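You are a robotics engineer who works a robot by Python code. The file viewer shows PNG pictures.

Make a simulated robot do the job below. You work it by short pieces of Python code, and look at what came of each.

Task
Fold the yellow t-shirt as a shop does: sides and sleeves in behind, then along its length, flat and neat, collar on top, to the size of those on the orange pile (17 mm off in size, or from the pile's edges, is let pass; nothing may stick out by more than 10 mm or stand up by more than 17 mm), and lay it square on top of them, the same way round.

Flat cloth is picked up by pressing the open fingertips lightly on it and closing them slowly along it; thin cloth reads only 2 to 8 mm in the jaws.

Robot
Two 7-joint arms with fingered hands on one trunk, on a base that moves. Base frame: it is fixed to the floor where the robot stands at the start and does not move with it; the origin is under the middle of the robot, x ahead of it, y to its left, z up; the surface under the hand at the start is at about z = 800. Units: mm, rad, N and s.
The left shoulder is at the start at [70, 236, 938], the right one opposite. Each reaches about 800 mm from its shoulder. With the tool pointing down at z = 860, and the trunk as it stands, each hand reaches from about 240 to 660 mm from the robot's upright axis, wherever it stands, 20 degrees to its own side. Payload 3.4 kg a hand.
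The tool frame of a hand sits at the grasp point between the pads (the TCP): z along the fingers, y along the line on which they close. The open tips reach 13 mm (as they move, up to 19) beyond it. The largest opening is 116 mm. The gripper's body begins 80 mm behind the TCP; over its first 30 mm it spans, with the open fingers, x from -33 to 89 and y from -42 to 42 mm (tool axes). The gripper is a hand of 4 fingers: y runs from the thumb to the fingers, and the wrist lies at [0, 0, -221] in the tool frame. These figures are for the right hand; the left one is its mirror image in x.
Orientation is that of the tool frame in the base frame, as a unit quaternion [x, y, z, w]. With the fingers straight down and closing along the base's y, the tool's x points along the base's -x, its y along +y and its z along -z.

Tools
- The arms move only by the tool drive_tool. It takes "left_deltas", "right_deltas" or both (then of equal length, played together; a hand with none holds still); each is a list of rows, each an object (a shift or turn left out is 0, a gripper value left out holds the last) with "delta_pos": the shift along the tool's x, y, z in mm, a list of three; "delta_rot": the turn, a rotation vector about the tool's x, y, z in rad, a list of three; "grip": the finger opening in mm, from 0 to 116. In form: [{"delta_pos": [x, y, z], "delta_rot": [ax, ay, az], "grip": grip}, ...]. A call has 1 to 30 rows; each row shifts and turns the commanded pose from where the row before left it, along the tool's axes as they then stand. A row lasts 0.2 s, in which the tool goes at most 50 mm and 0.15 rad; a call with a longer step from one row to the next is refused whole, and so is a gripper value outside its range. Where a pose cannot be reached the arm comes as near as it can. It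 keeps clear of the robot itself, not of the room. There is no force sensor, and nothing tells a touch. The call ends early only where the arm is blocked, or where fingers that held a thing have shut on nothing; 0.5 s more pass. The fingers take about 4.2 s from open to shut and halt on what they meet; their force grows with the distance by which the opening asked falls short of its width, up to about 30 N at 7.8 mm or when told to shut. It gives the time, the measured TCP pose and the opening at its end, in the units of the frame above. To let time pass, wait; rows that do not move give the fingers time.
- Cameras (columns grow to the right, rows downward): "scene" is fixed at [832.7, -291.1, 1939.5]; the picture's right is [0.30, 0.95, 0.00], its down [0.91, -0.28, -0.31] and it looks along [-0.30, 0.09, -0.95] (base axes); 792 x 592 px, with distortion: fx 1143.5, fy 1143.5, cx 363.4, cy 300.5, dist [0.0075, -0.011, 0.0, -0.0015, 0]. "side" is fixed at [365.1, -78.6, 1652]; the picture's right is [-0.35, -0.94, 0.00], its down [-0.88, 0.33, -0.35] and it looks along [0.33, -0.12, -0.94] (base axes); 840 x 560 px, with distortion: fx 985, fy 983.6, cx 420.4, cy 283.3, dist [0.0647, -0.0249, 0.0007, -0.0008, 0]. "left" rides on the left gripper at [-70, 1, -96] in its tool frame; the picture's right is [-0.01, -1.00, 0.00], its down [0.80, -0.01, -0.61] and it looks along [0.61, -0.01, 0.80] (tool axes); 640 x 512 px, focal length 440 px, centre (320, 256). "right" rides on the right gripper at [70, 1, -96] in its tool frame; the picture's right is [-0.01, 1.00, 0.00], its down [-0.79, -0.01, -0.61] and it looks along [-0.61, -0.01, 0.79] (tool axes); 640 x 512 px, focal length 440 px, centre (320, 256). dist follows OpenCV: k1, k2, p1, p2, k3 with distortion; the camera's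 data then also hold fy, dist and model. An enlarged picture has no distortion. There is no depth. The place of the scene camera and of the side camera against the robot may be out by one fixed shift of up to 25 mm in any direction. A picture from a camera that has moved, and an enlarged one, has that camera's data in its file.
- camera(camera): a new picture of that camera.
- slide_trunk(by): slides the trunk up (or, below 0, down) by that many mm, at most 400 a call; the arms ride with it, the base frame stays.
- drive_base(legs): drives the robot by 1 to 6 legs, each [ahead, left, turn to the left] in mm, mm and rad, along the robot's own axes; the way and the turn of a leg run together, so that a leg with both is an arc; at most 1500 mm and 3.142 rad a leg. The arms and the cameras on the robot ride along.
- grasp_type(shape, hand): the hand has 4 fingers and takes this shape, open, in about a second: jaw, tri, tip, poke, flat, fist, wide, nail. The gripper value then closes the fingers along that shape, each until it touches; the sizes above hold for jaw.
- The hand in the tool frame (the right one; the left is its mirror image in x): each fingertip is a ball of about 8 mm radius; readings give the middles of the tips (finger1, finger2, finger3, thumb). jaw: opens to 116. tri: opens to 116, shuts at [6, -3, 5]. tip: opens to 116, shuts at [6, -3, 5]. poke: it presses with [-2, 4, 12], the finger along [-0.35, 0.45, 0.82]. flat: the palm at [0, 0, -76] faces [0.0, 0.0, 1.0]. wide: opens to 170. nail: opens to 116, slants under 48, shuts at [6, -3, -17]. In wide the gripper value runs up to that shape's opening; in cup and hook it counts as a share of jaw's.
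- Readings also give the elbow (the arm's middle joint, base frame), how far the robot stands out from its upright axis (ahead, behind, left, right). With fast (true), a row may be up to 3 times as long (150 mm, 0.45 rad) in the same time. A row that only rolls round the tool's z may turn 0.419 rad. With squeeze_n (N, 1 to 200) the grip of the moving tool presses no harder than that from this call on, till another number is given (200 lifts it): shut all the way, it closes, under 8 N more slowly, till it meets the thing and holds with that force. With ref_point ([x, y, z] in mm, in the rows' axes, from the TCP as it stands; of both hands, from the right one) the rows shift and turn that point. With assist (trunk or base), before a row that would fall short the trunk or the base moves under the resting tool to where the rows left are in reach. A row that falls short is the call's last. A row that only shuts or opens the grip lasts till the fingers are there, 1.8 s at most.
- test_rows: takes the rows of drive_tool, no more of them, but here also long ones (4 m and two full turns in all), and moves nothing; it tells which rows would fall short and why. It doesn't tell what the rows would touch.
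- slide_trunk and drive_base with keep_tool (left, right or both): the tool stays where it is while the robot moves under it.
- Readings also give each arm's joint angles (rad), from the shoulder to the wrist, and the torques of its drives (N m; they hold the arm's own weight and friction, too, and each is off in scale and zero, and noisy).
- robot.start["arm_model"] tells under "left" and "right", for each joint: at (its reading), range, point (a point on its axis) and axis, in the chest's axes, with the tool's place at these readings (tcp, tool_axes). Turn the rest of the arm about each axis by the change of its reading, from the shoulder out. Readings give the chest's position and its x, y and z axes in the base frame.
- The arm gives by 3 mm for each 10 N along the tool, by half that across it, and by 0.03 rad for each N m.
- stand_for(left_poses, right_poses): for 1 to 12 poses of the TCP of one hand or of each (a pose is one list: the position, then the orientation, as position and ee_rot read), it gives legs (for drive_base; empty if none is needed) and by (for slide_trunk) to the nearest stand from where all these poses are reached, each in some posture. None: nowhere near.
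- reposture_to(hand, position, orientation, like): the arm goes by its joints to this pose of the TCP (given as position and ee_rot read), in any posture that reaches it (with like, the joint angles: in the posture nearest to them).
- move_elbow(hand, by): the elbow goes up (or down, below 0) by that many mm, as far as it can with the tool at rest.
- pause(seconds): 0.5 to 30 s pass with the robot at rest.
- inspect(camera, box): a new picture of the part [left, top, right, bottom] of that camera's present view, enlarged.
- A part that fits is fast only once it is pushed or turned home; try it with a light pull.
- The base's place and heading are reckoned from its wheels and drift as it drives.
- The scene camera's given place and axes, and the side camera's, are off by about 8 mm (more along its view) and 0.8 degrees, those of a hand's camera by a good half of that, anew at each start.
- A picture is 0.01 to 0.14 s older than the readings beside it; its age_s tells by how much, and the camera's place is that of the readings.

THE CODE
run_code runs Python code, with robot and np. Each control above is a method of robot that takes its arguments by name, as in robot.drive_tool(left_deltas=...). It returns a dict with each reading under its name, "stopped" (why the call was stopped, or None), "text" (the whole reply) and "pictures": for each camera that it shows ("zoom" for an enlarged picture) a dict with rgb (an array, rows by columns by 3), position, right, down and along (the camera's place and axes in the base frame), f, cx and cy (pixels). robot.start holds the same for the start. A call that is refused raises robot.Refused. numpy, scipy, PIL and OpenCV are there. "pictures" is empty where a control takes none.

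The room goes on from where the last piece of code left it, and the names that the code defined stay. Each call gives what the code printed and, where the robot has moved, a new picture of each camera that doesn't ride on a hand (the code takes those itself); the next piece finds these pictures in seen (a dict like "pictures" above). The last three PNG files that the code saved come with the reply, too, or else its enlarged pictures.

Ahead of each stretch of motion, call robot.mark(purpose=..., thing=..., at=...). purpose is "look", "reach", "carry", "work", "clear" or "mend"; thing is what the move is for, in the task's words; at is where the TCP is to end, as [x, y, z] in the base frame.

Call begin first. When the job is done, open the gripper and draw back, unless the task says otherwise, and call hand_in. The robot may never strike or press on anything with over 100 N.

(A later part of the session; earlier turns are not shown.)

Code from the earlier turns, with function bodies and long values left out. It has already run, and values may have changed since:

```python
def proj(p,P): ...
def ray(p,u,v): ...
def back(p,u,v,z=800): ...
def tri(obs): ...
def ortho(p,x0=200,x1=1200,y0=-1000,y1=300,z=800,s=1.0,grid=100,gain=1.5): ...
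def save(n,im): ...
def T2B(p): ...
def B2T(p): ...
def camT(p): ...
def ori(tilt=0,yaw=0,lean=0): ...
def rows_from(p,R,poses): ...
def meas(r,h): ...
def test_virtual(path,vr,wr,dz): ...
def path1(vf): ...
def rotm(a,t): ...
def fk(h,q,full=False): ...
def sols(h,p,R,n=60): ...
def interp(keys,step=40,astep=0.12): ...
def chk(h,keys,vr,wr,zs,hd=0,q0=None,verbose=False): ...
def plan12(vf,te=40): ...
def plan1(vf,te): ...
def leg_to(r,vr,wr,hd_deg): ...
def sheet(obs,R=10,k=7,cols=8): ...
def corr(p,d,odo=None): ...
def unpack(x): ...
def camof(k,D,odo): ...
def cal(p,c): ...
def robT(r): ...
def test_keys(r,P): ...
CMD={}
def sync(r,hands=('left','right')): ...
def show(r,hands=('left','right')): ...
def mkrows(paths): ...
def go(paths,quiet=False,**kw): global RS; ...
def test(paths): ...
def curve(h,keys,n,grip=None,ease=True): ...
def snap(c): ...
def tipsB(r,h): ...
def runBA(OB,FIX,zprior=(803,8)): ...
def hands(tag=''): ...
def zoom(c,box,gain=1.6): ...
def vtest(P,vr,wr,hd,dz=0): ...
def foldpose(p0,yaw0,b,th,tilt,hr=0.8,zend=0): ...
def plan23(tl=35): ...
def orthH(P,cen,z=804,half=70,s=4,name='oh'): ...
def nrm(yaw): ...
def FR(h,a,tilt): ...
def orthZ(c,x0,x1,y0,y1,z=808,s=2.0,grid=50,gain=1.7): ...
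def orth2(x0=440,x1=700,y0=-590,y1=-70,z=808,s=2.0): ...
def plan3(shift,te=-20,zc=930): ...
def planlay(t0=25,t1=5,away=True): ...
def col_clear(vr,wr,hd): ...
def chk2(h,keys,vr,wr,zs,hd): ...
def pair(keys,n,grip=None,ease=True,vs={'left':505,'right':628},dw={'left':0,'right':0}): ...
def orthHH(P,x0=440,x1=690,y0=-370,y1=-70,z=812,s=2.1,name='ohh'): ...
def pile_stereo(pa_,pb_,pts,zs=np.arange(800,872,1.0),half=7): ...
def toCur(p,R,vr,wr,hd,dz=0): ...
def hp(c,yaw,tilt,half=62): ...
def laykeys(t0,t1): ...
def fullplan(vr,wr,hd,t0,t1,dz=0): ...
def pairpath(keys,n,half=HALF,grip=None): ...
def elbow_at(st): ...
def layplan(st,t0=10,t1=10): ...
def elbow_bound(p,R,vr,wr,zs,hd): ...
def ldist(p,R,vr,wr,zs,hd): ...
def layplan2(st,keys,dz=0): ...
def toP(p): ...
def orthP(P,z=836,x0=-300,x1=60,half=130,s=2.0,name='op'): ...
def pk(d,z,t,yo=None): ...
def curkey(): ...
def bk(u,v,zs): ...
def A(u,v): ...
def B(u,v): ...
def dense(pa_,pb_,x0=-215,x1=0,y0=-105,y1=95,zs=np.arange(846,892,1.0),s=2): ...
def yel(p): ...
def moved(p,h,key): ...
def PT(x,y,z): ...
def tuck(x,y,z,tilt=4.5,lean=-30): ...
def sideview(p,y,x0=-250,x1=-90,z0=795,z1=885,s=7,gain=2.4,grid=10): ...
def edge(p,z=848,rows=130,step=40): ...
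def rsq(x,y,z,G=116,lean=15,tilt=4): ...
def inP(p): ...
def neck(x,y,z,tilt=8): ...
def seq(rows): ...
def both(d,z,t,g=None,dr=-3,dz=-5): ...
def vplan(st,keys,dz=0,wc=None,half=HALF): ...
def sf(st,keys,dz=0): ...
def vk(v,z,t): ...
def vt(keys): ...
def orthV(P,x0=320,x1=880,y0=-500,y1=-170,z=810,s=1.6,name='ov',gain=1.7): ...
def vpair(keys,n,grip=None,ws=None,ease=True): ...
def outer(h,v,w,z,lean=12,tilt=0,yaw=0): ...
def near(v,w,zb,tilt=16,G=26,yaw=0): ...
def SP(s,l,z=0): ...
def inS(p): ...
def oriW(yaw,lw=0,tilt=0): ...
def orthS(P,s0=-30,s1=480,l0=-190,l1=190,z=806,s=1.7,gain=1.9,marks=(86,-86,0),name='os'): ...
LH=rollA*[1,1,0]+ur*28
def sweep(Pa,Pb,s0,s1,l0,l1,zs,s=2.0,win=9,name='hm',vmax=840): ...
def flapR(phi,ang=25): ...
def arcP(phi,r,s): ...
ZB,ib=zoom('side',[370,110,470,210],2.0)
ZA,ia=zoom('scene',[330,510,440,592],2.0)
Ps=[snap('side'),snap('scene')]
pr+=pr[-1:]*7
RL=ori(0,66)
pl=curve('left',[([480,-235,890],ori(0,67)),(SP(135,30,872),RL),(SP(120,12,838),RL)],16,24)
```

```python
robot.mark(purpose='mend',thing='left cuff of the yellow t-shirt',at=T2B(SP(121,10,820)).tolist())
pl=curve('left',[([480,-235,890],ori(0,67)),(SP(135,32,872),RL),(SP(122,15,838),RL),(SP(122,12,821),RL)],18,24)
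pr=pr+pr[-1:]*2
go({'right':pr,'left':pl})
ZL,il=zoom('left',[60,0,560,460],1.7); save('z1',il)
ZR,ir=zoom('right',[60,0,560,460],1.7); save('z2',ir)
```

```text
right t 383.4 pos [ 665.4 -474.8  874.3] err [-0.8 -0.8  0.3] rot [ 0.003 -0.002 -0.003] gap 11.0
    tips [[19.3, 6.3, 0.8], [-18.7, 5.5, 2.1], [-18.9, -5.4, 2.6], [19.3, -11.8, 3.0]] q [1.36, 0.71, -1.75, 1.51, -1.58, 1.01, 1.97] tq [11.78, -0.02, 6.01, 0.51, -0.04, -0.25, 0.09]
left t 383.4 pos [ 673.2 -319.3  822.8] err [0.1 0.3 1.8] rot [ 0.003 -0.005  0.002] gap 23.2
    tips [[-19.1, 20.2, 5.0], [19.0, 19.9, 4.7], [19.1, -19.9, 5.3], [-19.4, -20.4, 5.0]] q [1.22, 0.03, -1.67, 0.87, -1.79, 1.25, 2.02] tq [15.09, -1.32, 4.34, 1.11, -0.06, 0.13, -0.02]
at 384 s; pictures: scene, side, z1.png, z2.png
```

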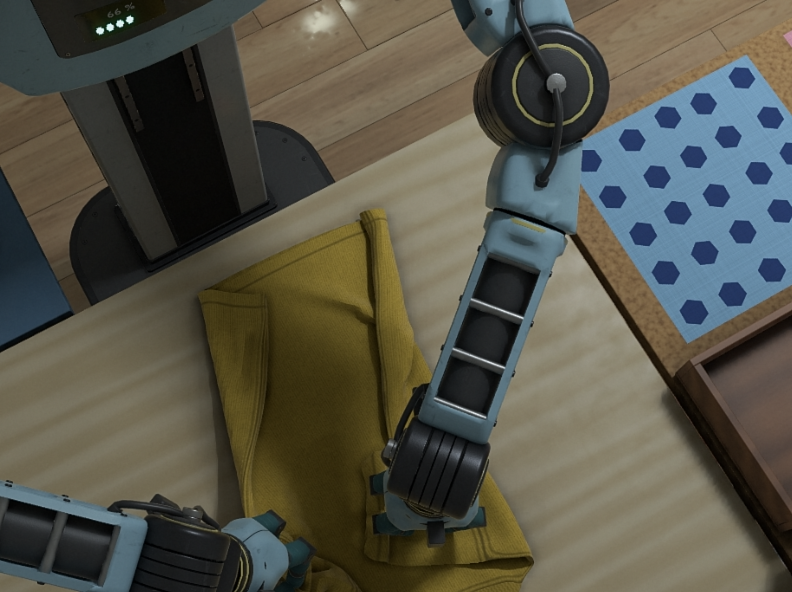

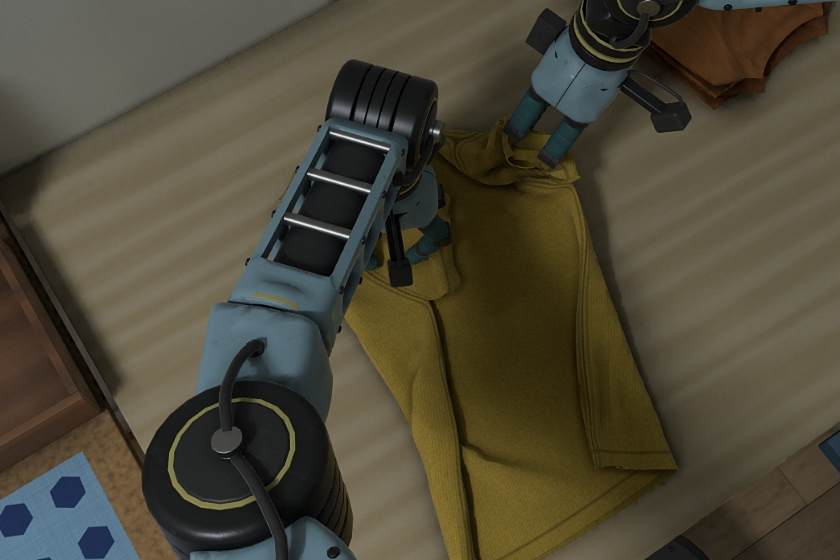

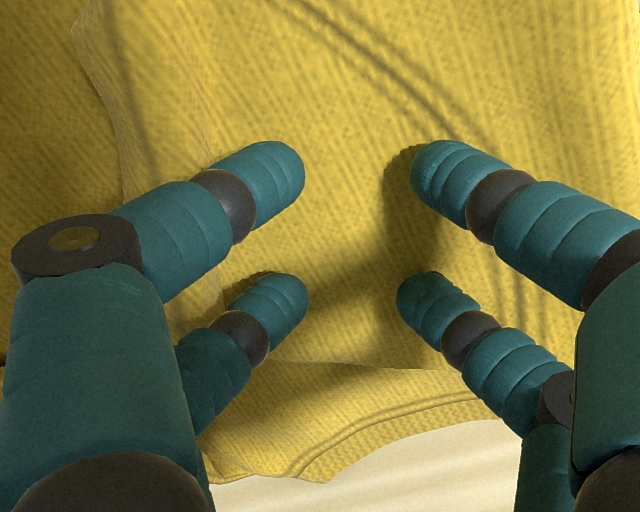

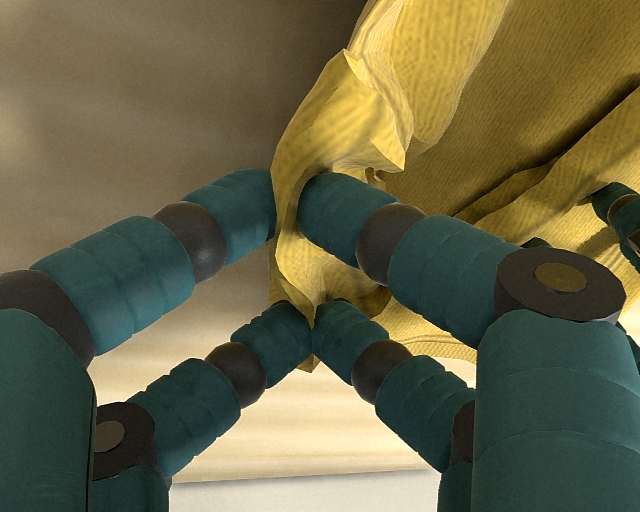

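```python
robot.mark(purpose='mend',thing='left cuff of the yellow t-shirt',at=T2B(SP(142,-42,819)).tolist())
pl=curve('left',[(SP(123,8,819),RL),(SP(133,-20,818.6),RL),(SP(141,-43,818.6),RL)],8,24)
go({'left':pl})
ZL,il=zoom('left',[60,0,560,460],1.7); save('z1',il)
ZA,ia=zoom('scene',[280,440,500,592],2.0); save('z2',ia)
```

```text
left t 385.5 pos [ 656.3 -374.6  820.5] err [0.3 0.6 1.9] rot [ 0.004 -0.006  0.002] gap 23.0
    tips [[-19.1, 20.2, 5.0], [19.0, 19.9, 4.7], [19.1, -19.9, 5.3], [-19.4, -20.4, 5.0]] q [1.2, -0.14, -1.68, 0.74, -1.8, 1.26, 2.06] tq [14.23, -1.46, 3.85, 1.23, -0.04, 0.04, 0.06]
at 386 s; pictures: scene, side, z1.png, z2.png
```

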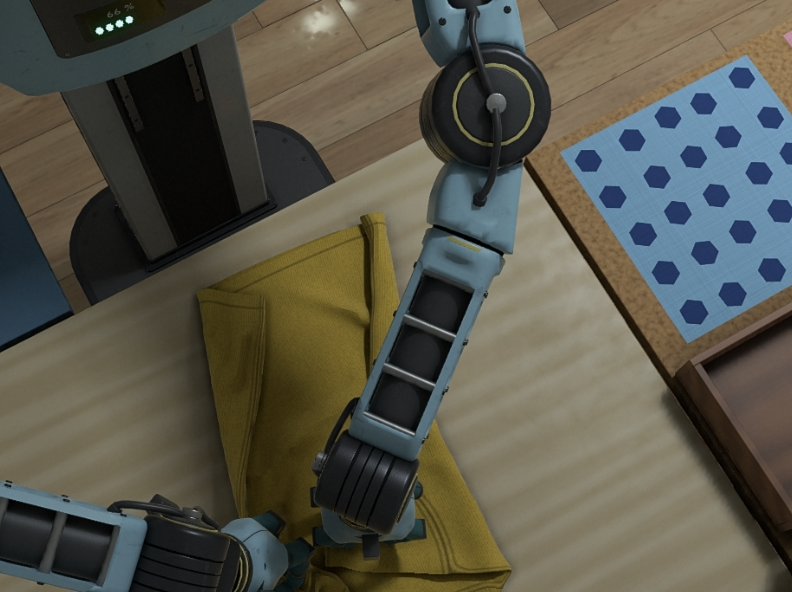

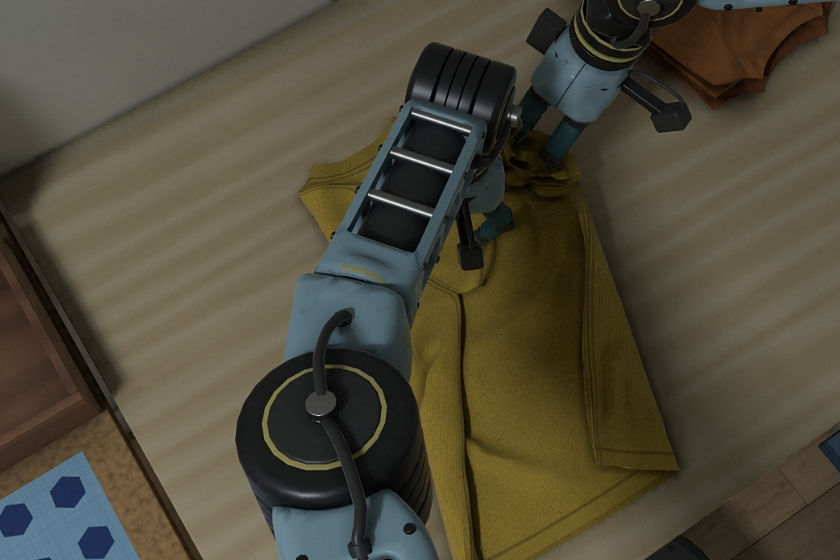

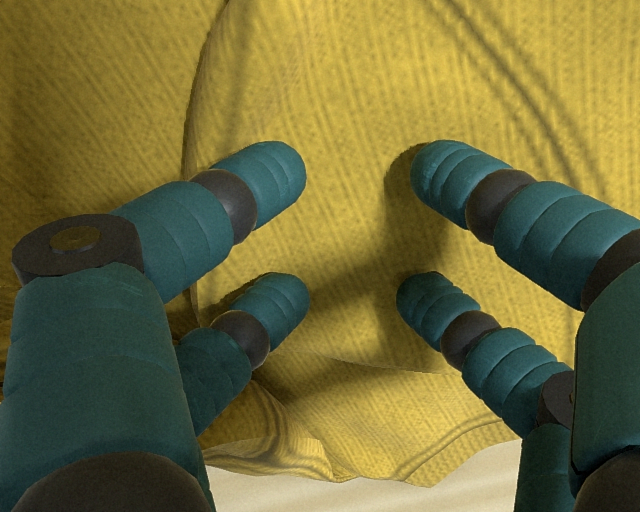

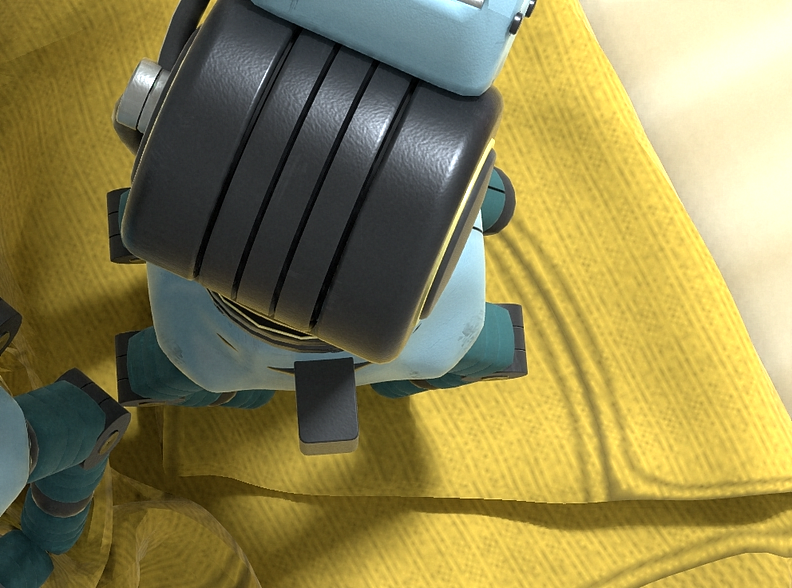

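```python
p,R=CMD['left']
LH=LH+[3,-3,0]
robot.mark(purpose='mend',thing='left hem corner of the yellow t-shirt',at=T2B(LH+[0,0,866]).tolist())
pl=curve('left',[(p+[0,2,25],R),(p+[-60,70,68],ori(0,66)),([480,-225,890],ori(0,68)),(LH+[0,0,866],ori(0,70))],17,26)
go({'left':pl})
Ps=[snap('side'),snap('scene')]; orthS(Ps)
Ph=hands()
```

```text
left t 390.0 pos [ 400.7 -231.5  866.8] err [-0.5  0.2  0.8] rot [ 0.002 -0.007  0.004] gap 25.1
    tips [[-18.6, 21.7, 4.4], [19.3, 21.1, 5.7], [19.2, -21.0, 5.0], [-18.7, -20.2, 5.1]] q [1.22, 0.75, -1.87, 2.35, -2.15, 1.39, 2.9] tq [8.29, 0.34, 4.19, 3.09, -0.11, 0.01, -0.02]
at 390 s; pictures: scene, side, os.png, hands.png
```

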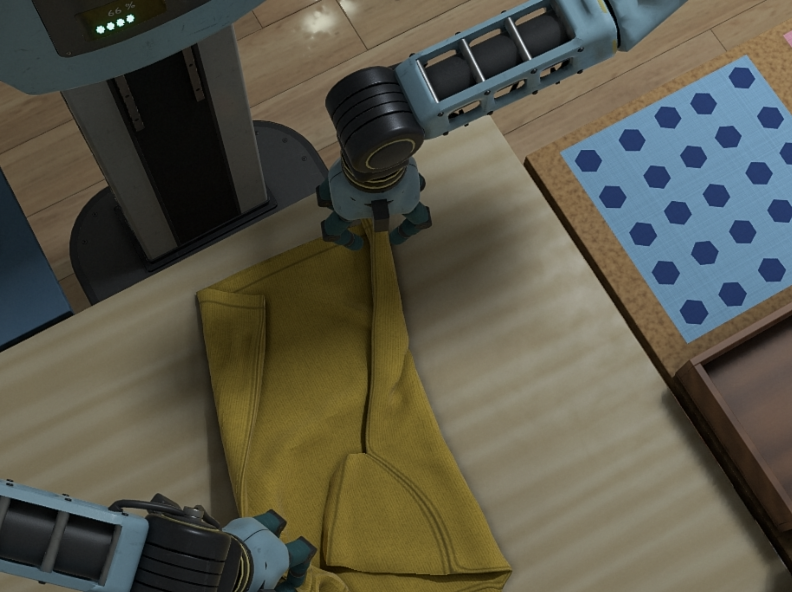

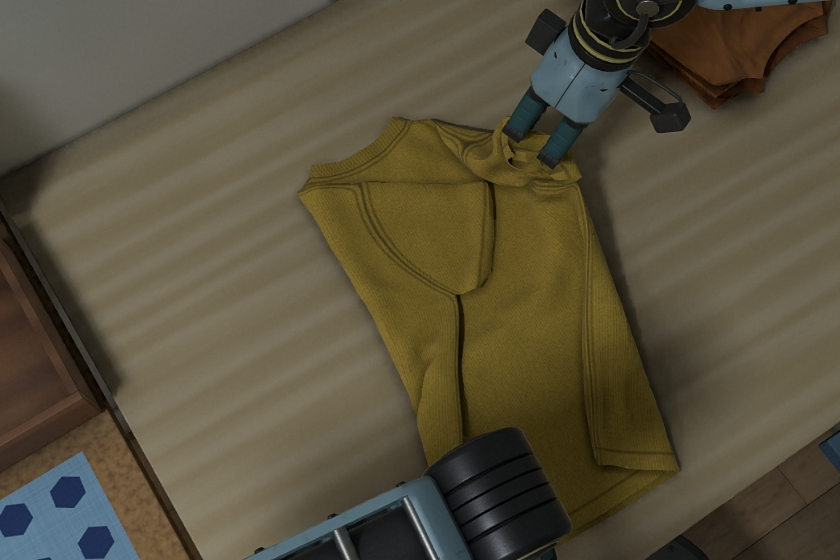

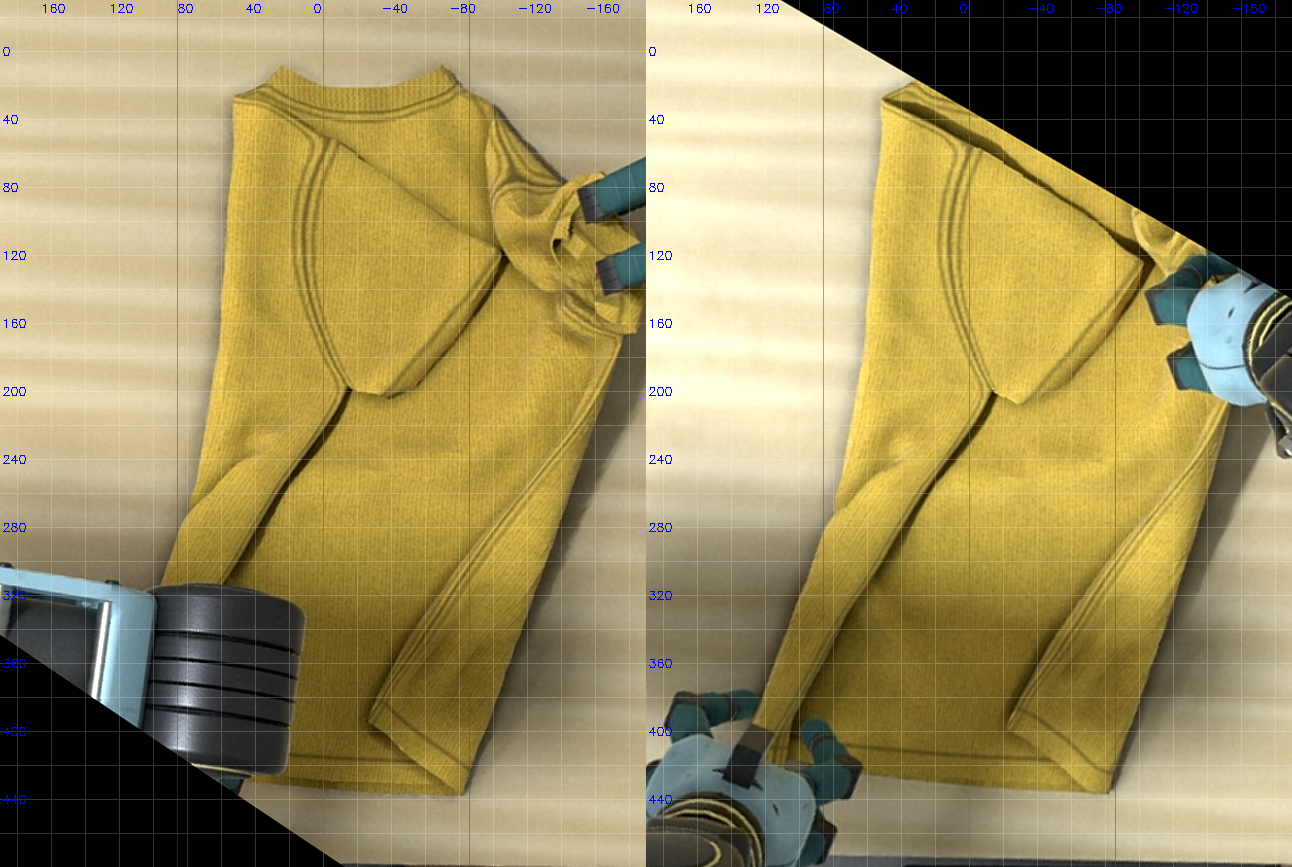

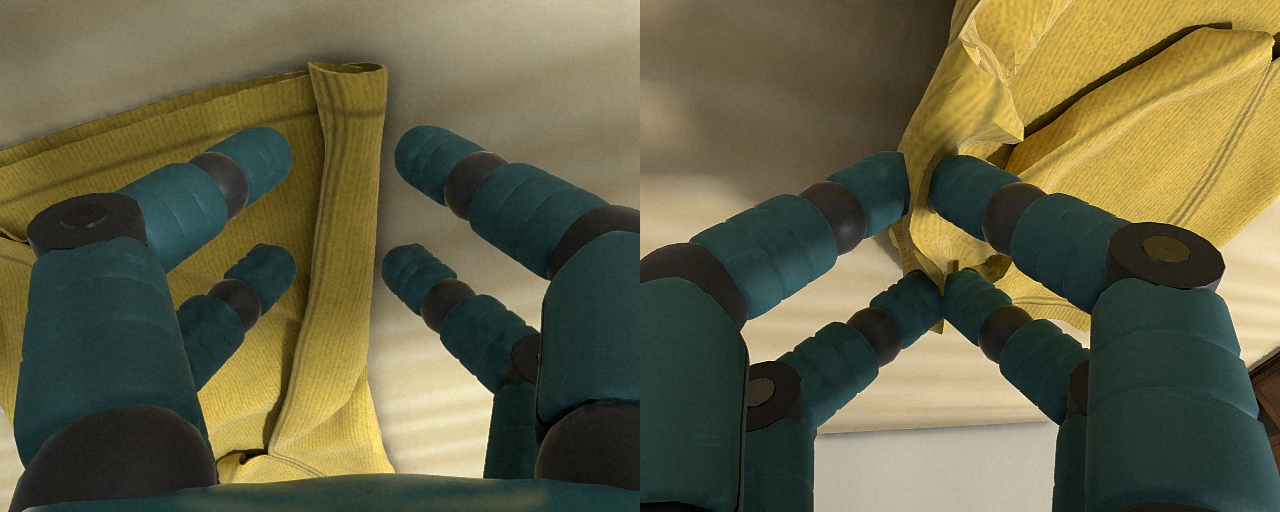

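```python
C0=SP(6,-22)
def arcP(phi,r,s): return SP(s,-89+r*np.cos(np.radians(phi)),812+r*np.sin(np.radians(phi)))
robot.mark(purpose='mend',thing='right sleeve of the yellow t-shirt',at=T2B(SP(138,4,830)).tolist())
pr=curve('right',[(arcP(88,92,130),oriW(-70,10,16)),(arcP(60,98,133),oriW(-70,2,16)),(arcP(35,100,136),oriW(-66,0,10)),(SP(138,4,848),oriW(-63,0,4)),(SP(138,4,830),oriW(-62,0,0))],14,0)
print(test({'right':pr}))
go({'right':pr})
Ps=[snap('side'),snap('scene')]; orthS(Ps)
ZA,ia=zoom('scene',[280,440,500,592],2.0); save('z1',ia)
ZR,ir=zoom('right',[60,0,560,460],1.7); save('z2',ir)
```

```text
every row is in reach
right t 393.6 pos [ 651.9 -349.1  830.6] err [-0.2  1.3  0.6] rot [ 0.003 -0.008 -0.005] gap 11.4
    tips [[19.3, 5.0, 0.8], [-19.8, 5.8, 1.0], [-19.2, -6.9, 2.0], [19.3, -11.8, 3.0]] q [1.31, 0.13, -1.83, 1.09, -1.68, 1.19, 2.13] tq [11.81, -0.96, 4.97, 0.34, 0.05, -0.08, 0.04]
at 396 s; pictures: scene, side, os.png, z1.png, z2.png
```

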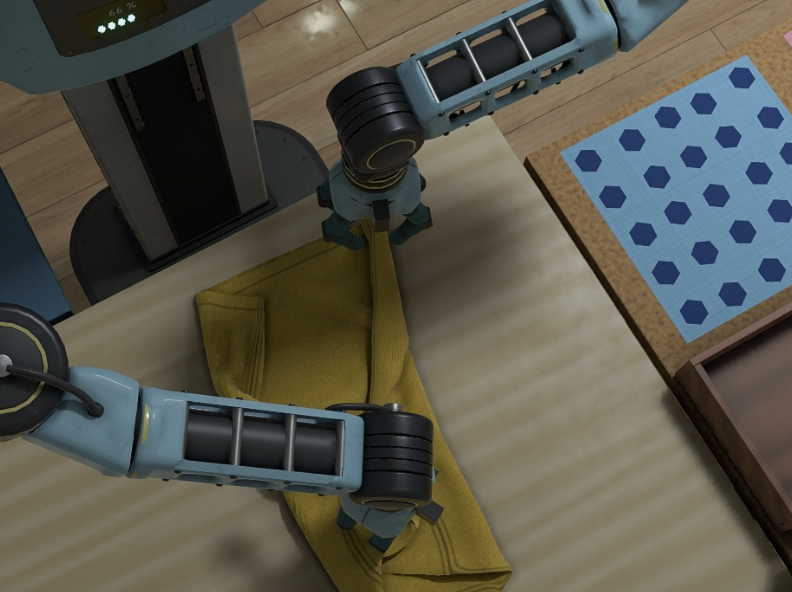

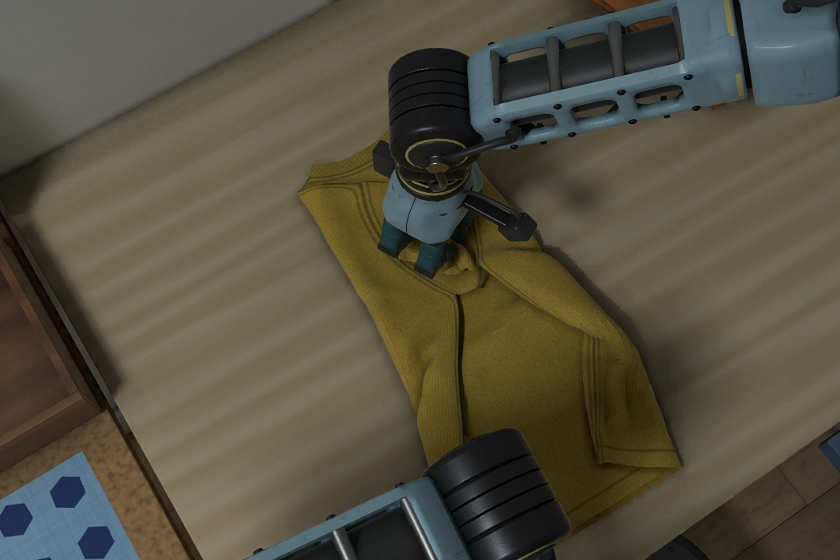

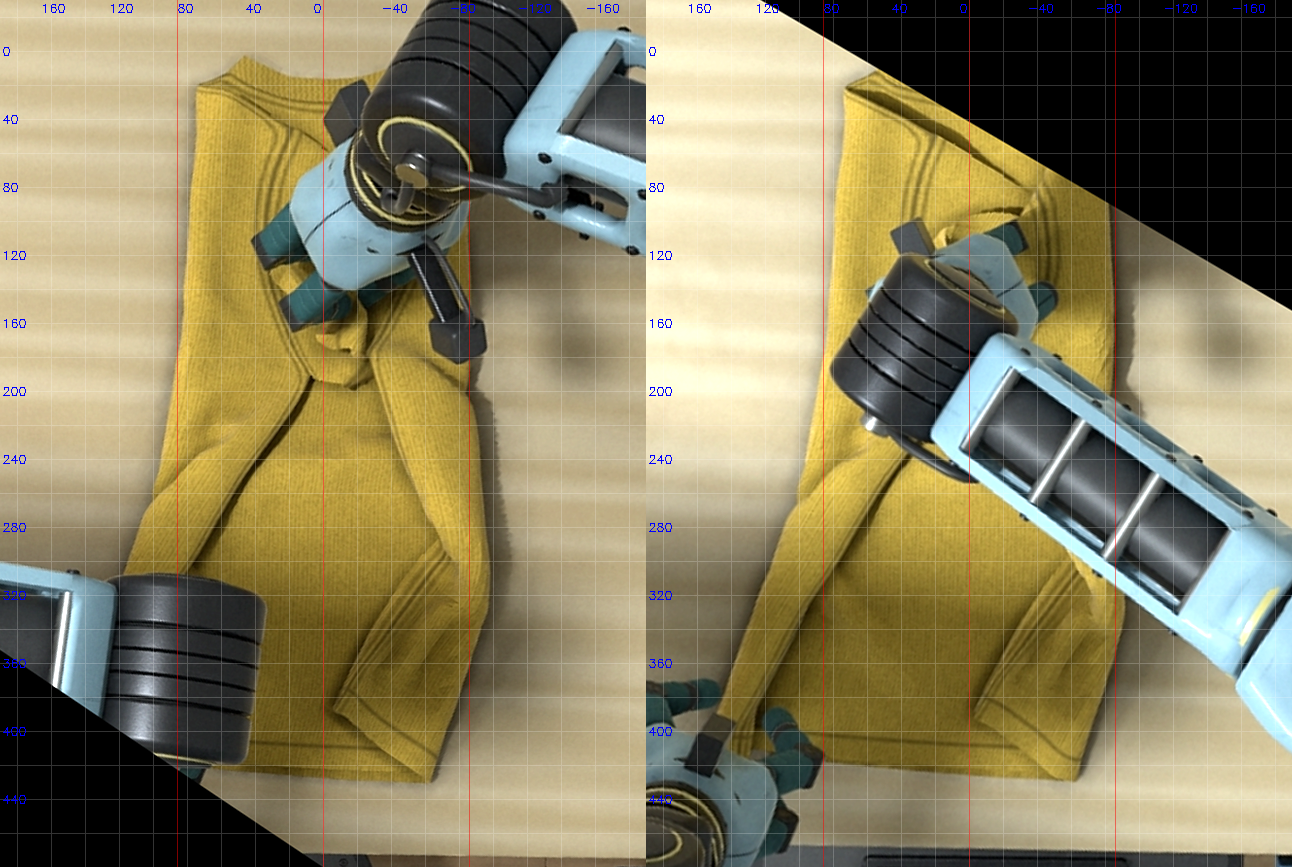

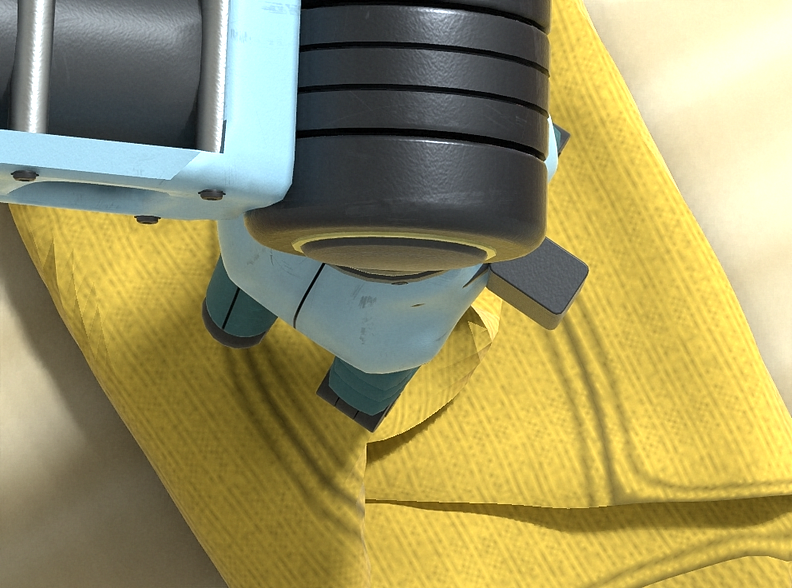

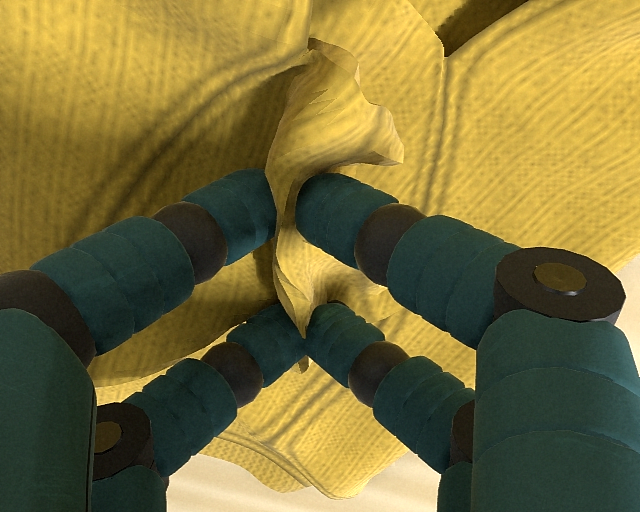

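```python
ZL,il=zoom('left',[230,30,450,250],1.8); save('z1',il)
ZA,ia=zoom('scene',[330,205,420,295],1.9); save('z2',ia)
ZB,ib=zoom('side',[560,310,720,500],2.0); save('z3',ib)
```

```text
at 398 s; pictures: z1.png, z2.png, z3.png
```

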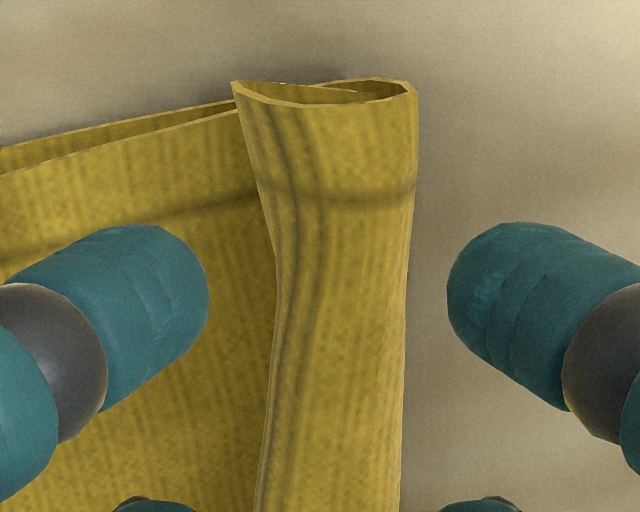

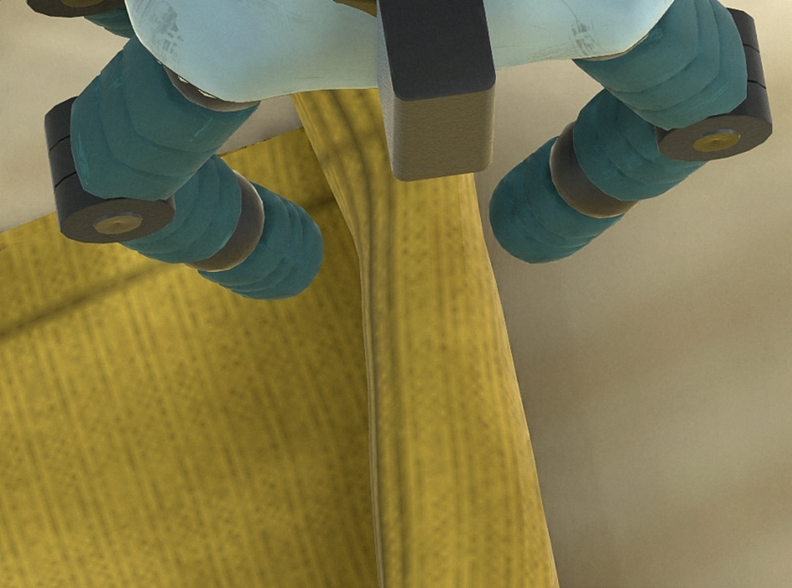

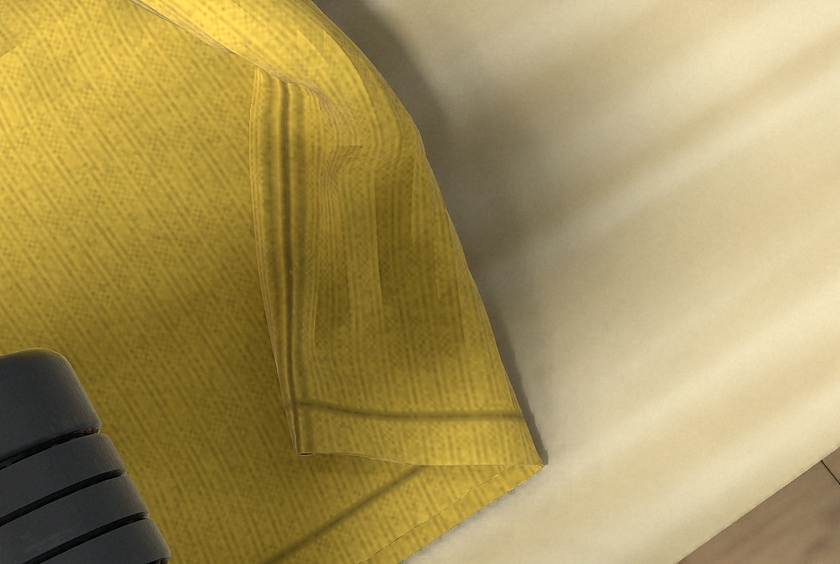

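```python
X,e=tri([(ZL,256,175),(ZA,326,176)]); print(X,e,inS(X))
X,e=tri([(ZL,275,262),(ZA,358,255)]); print(X,e,inS(X))
for u,v in [(233,82),(416,90),(276,300),(405,300),(258,500),(400,500)]: X=back(ZL,u,v,812); print(u,v,X.round(1),inS(X))
for n,(u,v,z) in dict(corner=(299,454,807),fold=(545,464,803),kink=(258,70,810)).items(): X=back(ZB,u,v,z); print(n,X.round(1),inS(X))
print(inS(CMD['left'][0]))
```

```text
[ 386.124 -235.303  805.775] [0.24766017753024983, 0.2476601775301875] [400.  127.8]
[ 400.69  -237.246  805.579] [0.23525500020266266, 0.23525500020270593] [385.6 125.4]
233 82 [ 370.8 -232.9  812. ] [415.3 130.7]
416 90 [ 380.5 -208.7  812. ] [404.8 154.6]
276 300 [ 404.3 -238.2  812. ] [381.9 124.3]
405 300 [ 411.4 -218.5  812. ] [374.3 143.8]
258 500 [ 441.1 -254.5  812. ] [345.8 106.7]
400 500 [ 450.  -229.7  812. ] [336.  131.3]
corner [ 402.7 -368.7  807. ] [387.9  -6. ]
fold [ 362.3 -428.6  803. ] [430.2 -64.6]
kink [ 503.9 -425.8  810. ] [288.6 -66.5]
[384.9 130.9]
at 398 s; pictures: none, as the robot has not moved
```

```python
p,R=CMD['right']
robot.mark(purpose='mend',thing='top of the yellow t-shirt',at=T2B(SP(130,26,815.5)).tolist())
go({'right':curve('right',[(SP(138,4,819),R),(SP(137.5,5,815.3),R),(SP(130,26,815.3),R)],9,0,ease=False)+[(SP(130,26,815.3),R,0)]})
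Ps=[snap('side'),snap('scene')]; orthS(Ps)
ZL,il=zoom('left',[230,30,450,250],1.8); save('z1',il)
```

```text
right t 400.1 pos [ 659.7 -327.   817.6] err [0.3 1.1 2.3] rot [ 0.001 -0.006 -0.003] gap 11.4
    tips [[18.4, 5.0, -0.1], [-19.5, 6.1, 2.0], [-19.1, -6.4, 1.6], [19.3, -11.8, 3.0]] q [1.27, 0.0, -1.82, 0.89, -1.67, 1.19, 2.06] tq [9.61, -1.58, 3.05, 0.37, 0.12, -0.05, 0.03]
at 401 s; pictures: scene, side, os.png, z1.png
```

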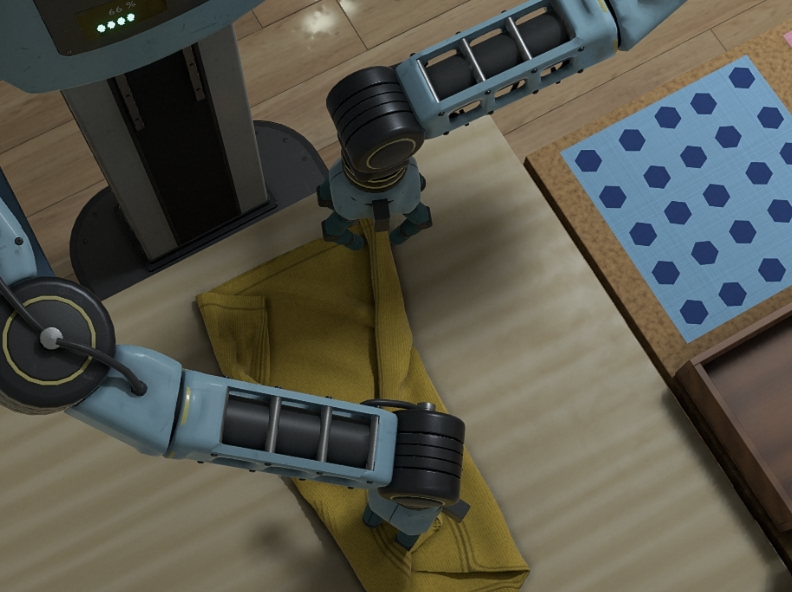

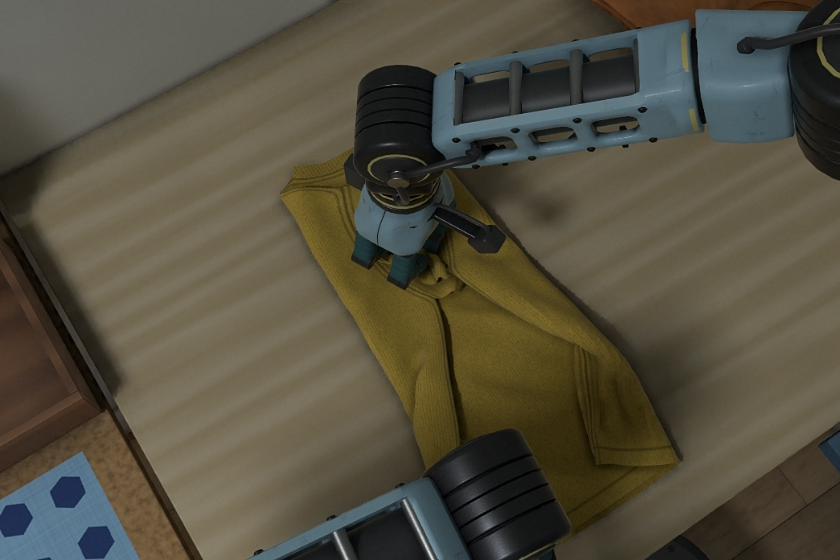

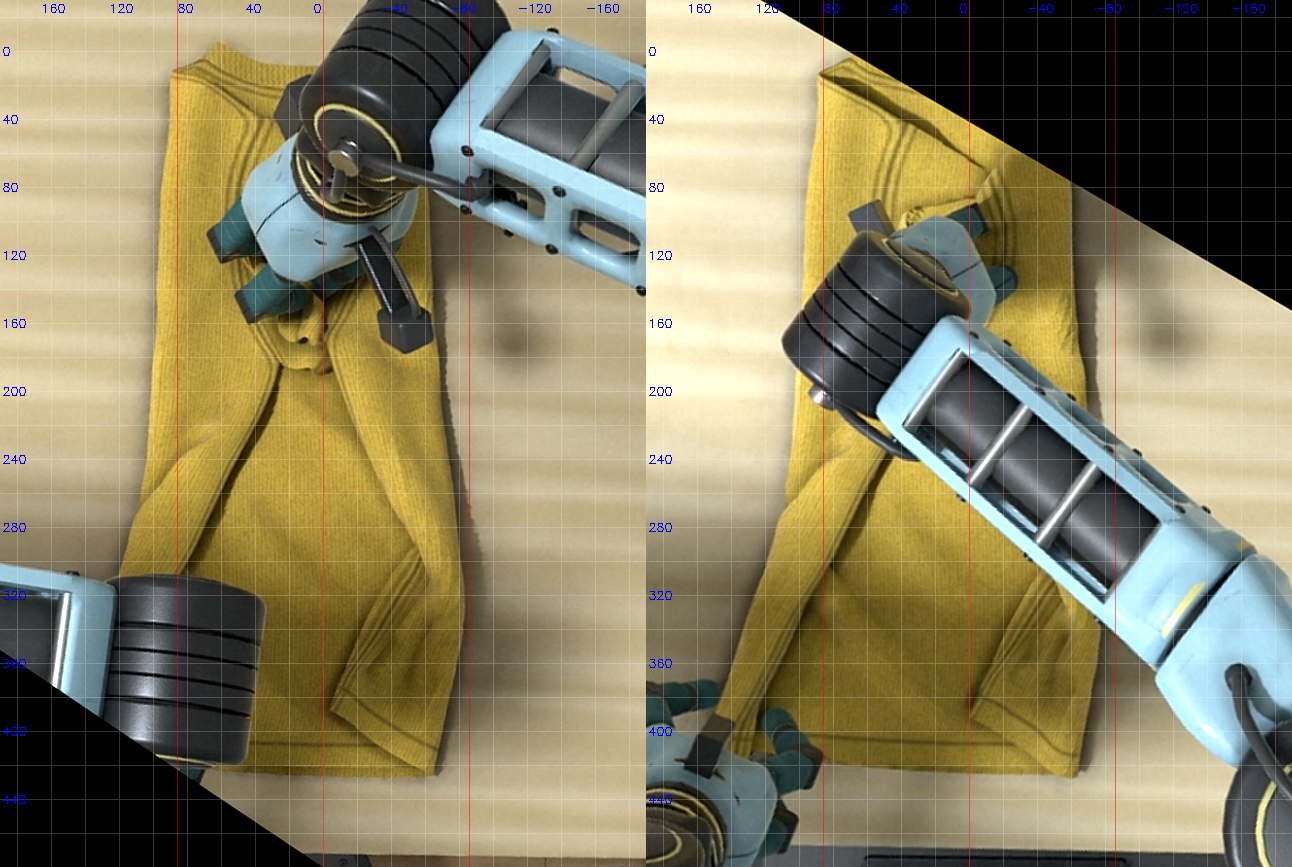

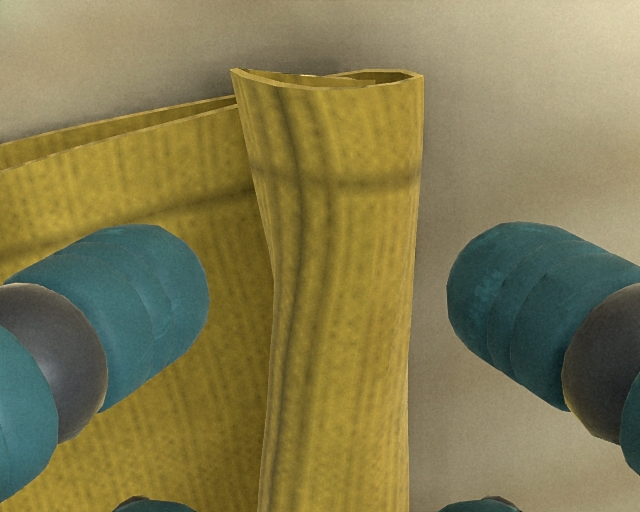

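```python
C0=SP(-7,14)
G3=np.array([401.0,-227.6,816.8]); R3=ori(0,73)
robot.mark(purpose='mend',thing='left hem corner of the yellow t-shirt',at=T2B(G3).tolist())
go({'left':curve('left',[(G3+[0,0,20],R3),(G3,R3)],7,30)})
ZL,il=zoom('left',[170,40,490,340],1.8); save('z1',il)
```

```text
left t 402.9 pos [ 400.9 -226.5  817.3] err [-0.1  1.1  0.5] rot [ 0.    -0.006 -0.   ] gap 28.8
    tips [[-18.9, 23.7, 5.2], [19.1, 22.9, 5.4], [18.0, -23.3, 5.2], [-18.6, -22.0, 4.3]] q [1.13, 0.73, -1.94, 2.23, -2.27, 1.3, 2.92] tq [8.56, 0.5, 4.11, 3.65, -0.17, -0.01, 0.01]
at 403 s; pictures: scene, side, z1.png
```

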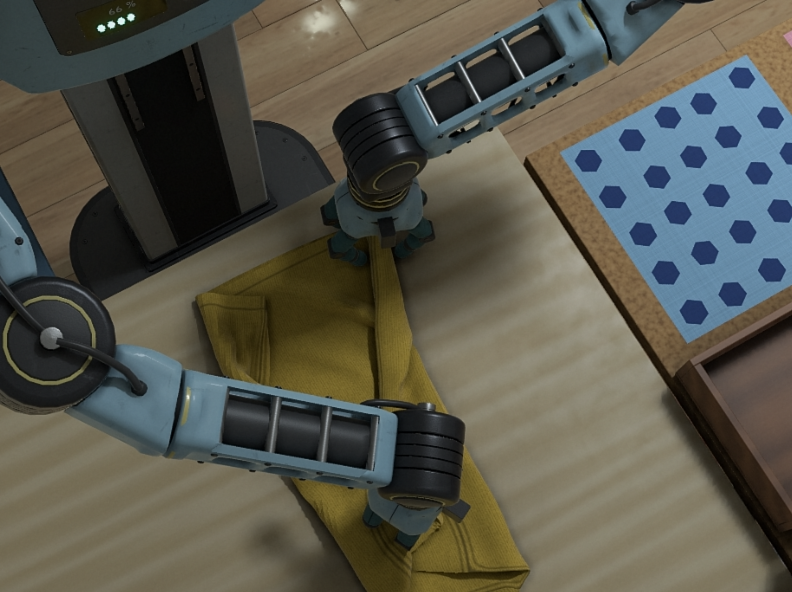

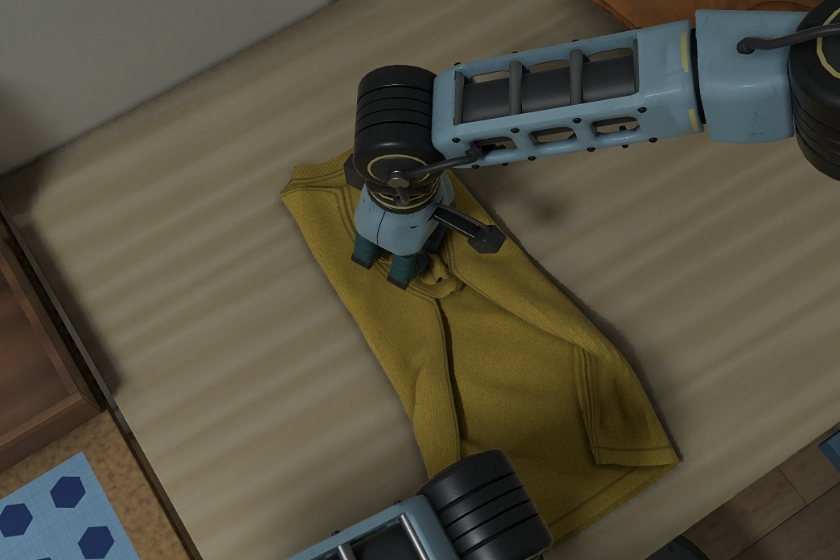

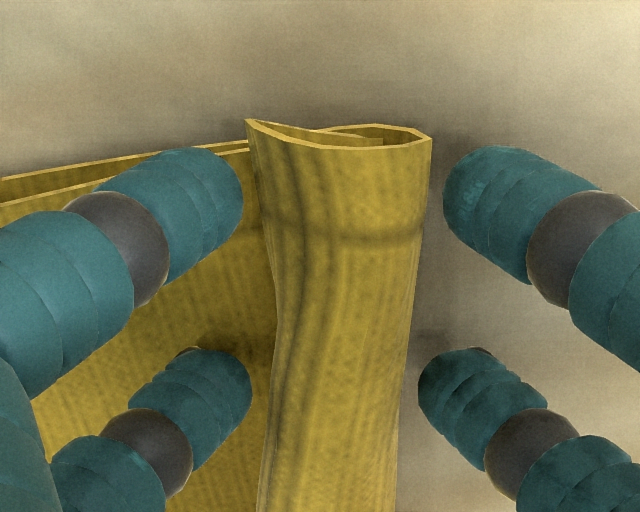

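```python
p,R=CMD['left']
go({'left':[(p,R,g) for g in (24,18,12,6,0)]+[(p,R,0)]})
ZL,il=zoom('left',[170,40,490,340],1.8); save('z1',il)
print(inS(p))
pl=curve('left',[(SP(398,115,838),ori(0,75)),(SP(408,90,858),ori(0,79)),(SP(415,58,848),ori(0,83)),(SP(417,48,826),ori(0,85))],11,0)
print(test({'left':pl}))
```

```text
left t 407.2 pos [ 400.3 -227.4  816.7] err [-0.7  0.2 -0.1] rot [ 0.    -0.006 -0.   ] gap 16.0
    tips [[-18.8, 6.3, 0.1], [19.3, 7.6, 0.7], [19.2, -8.0, 0.9], [-19.4, -9.9, 1.7]] q [1.13, 0.72, -1.94, 2.23, -2.27, 1.3, 2.92] tq [8.08, -0.33, 3.91, 2.79, -0.12, 0.1, 0.08]
[391.9 121. ]
every row is in reach
at 407 s; pictures: scene, side, z1.png
```

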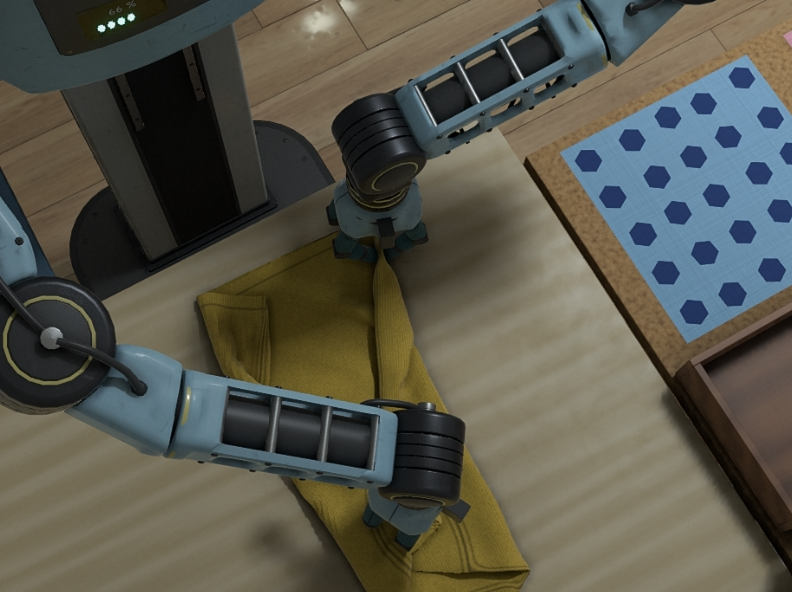

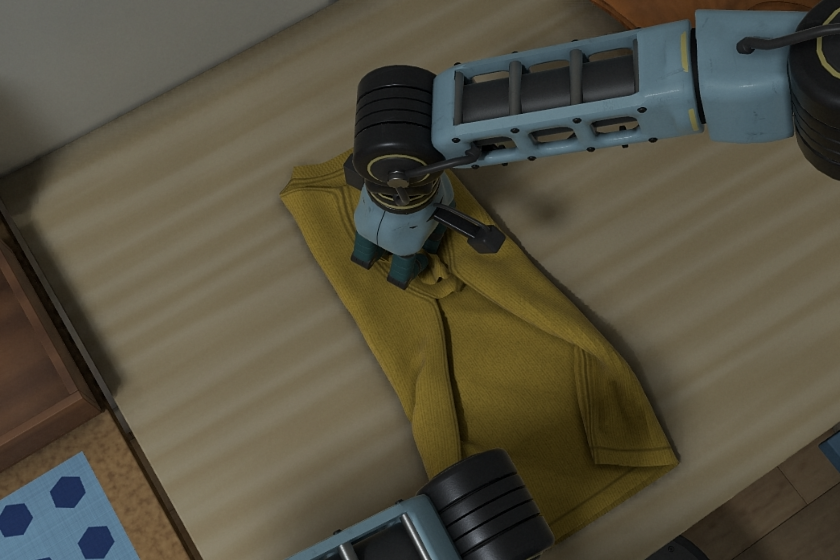

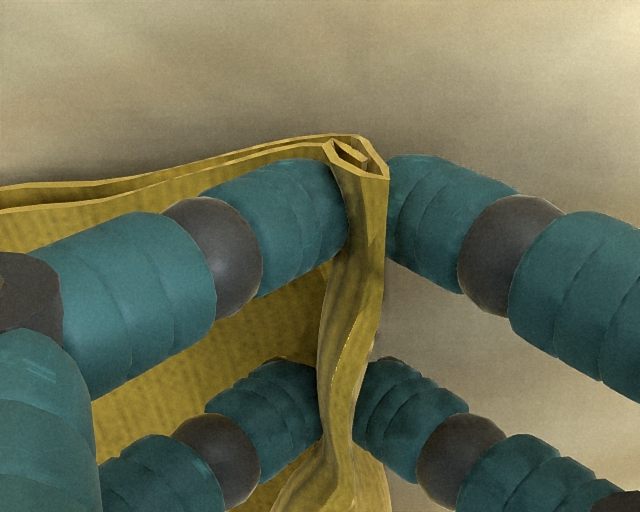

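```python
robot.mark(purpose='mend',thing='left side of the yellow t-shirt',at=T2B(SP(417,48,826)).tolist())
go({'left':pl})
Ps=[snap('side'),snap('scene')]; orthS(Ps)
ZL,il=zoom('left',[0,0,640,512],1.8); save('z1',il)
```

```text
left t 409.8 pos [ 378.4 -301.5  826. ] err [-0.  -0.1  0. ] rot [-0.001 -0.008  0.001] gap 16.0
    tips [[-18.8, 6.3, 0.1], [19.3, 7.6, 0.7], [19.2, -8.0, 0.9], [-19.4, -9.9, 1.7]] q [0.6, 0.49, -1.48, 2.15, -2.51, 1.69, 3.01] tq [6.35, -1.12, 2.88, 5.35, -0.14, 0.0, 0.07]
at 410 s; pictures: scene, side, os.png, z1.png
```

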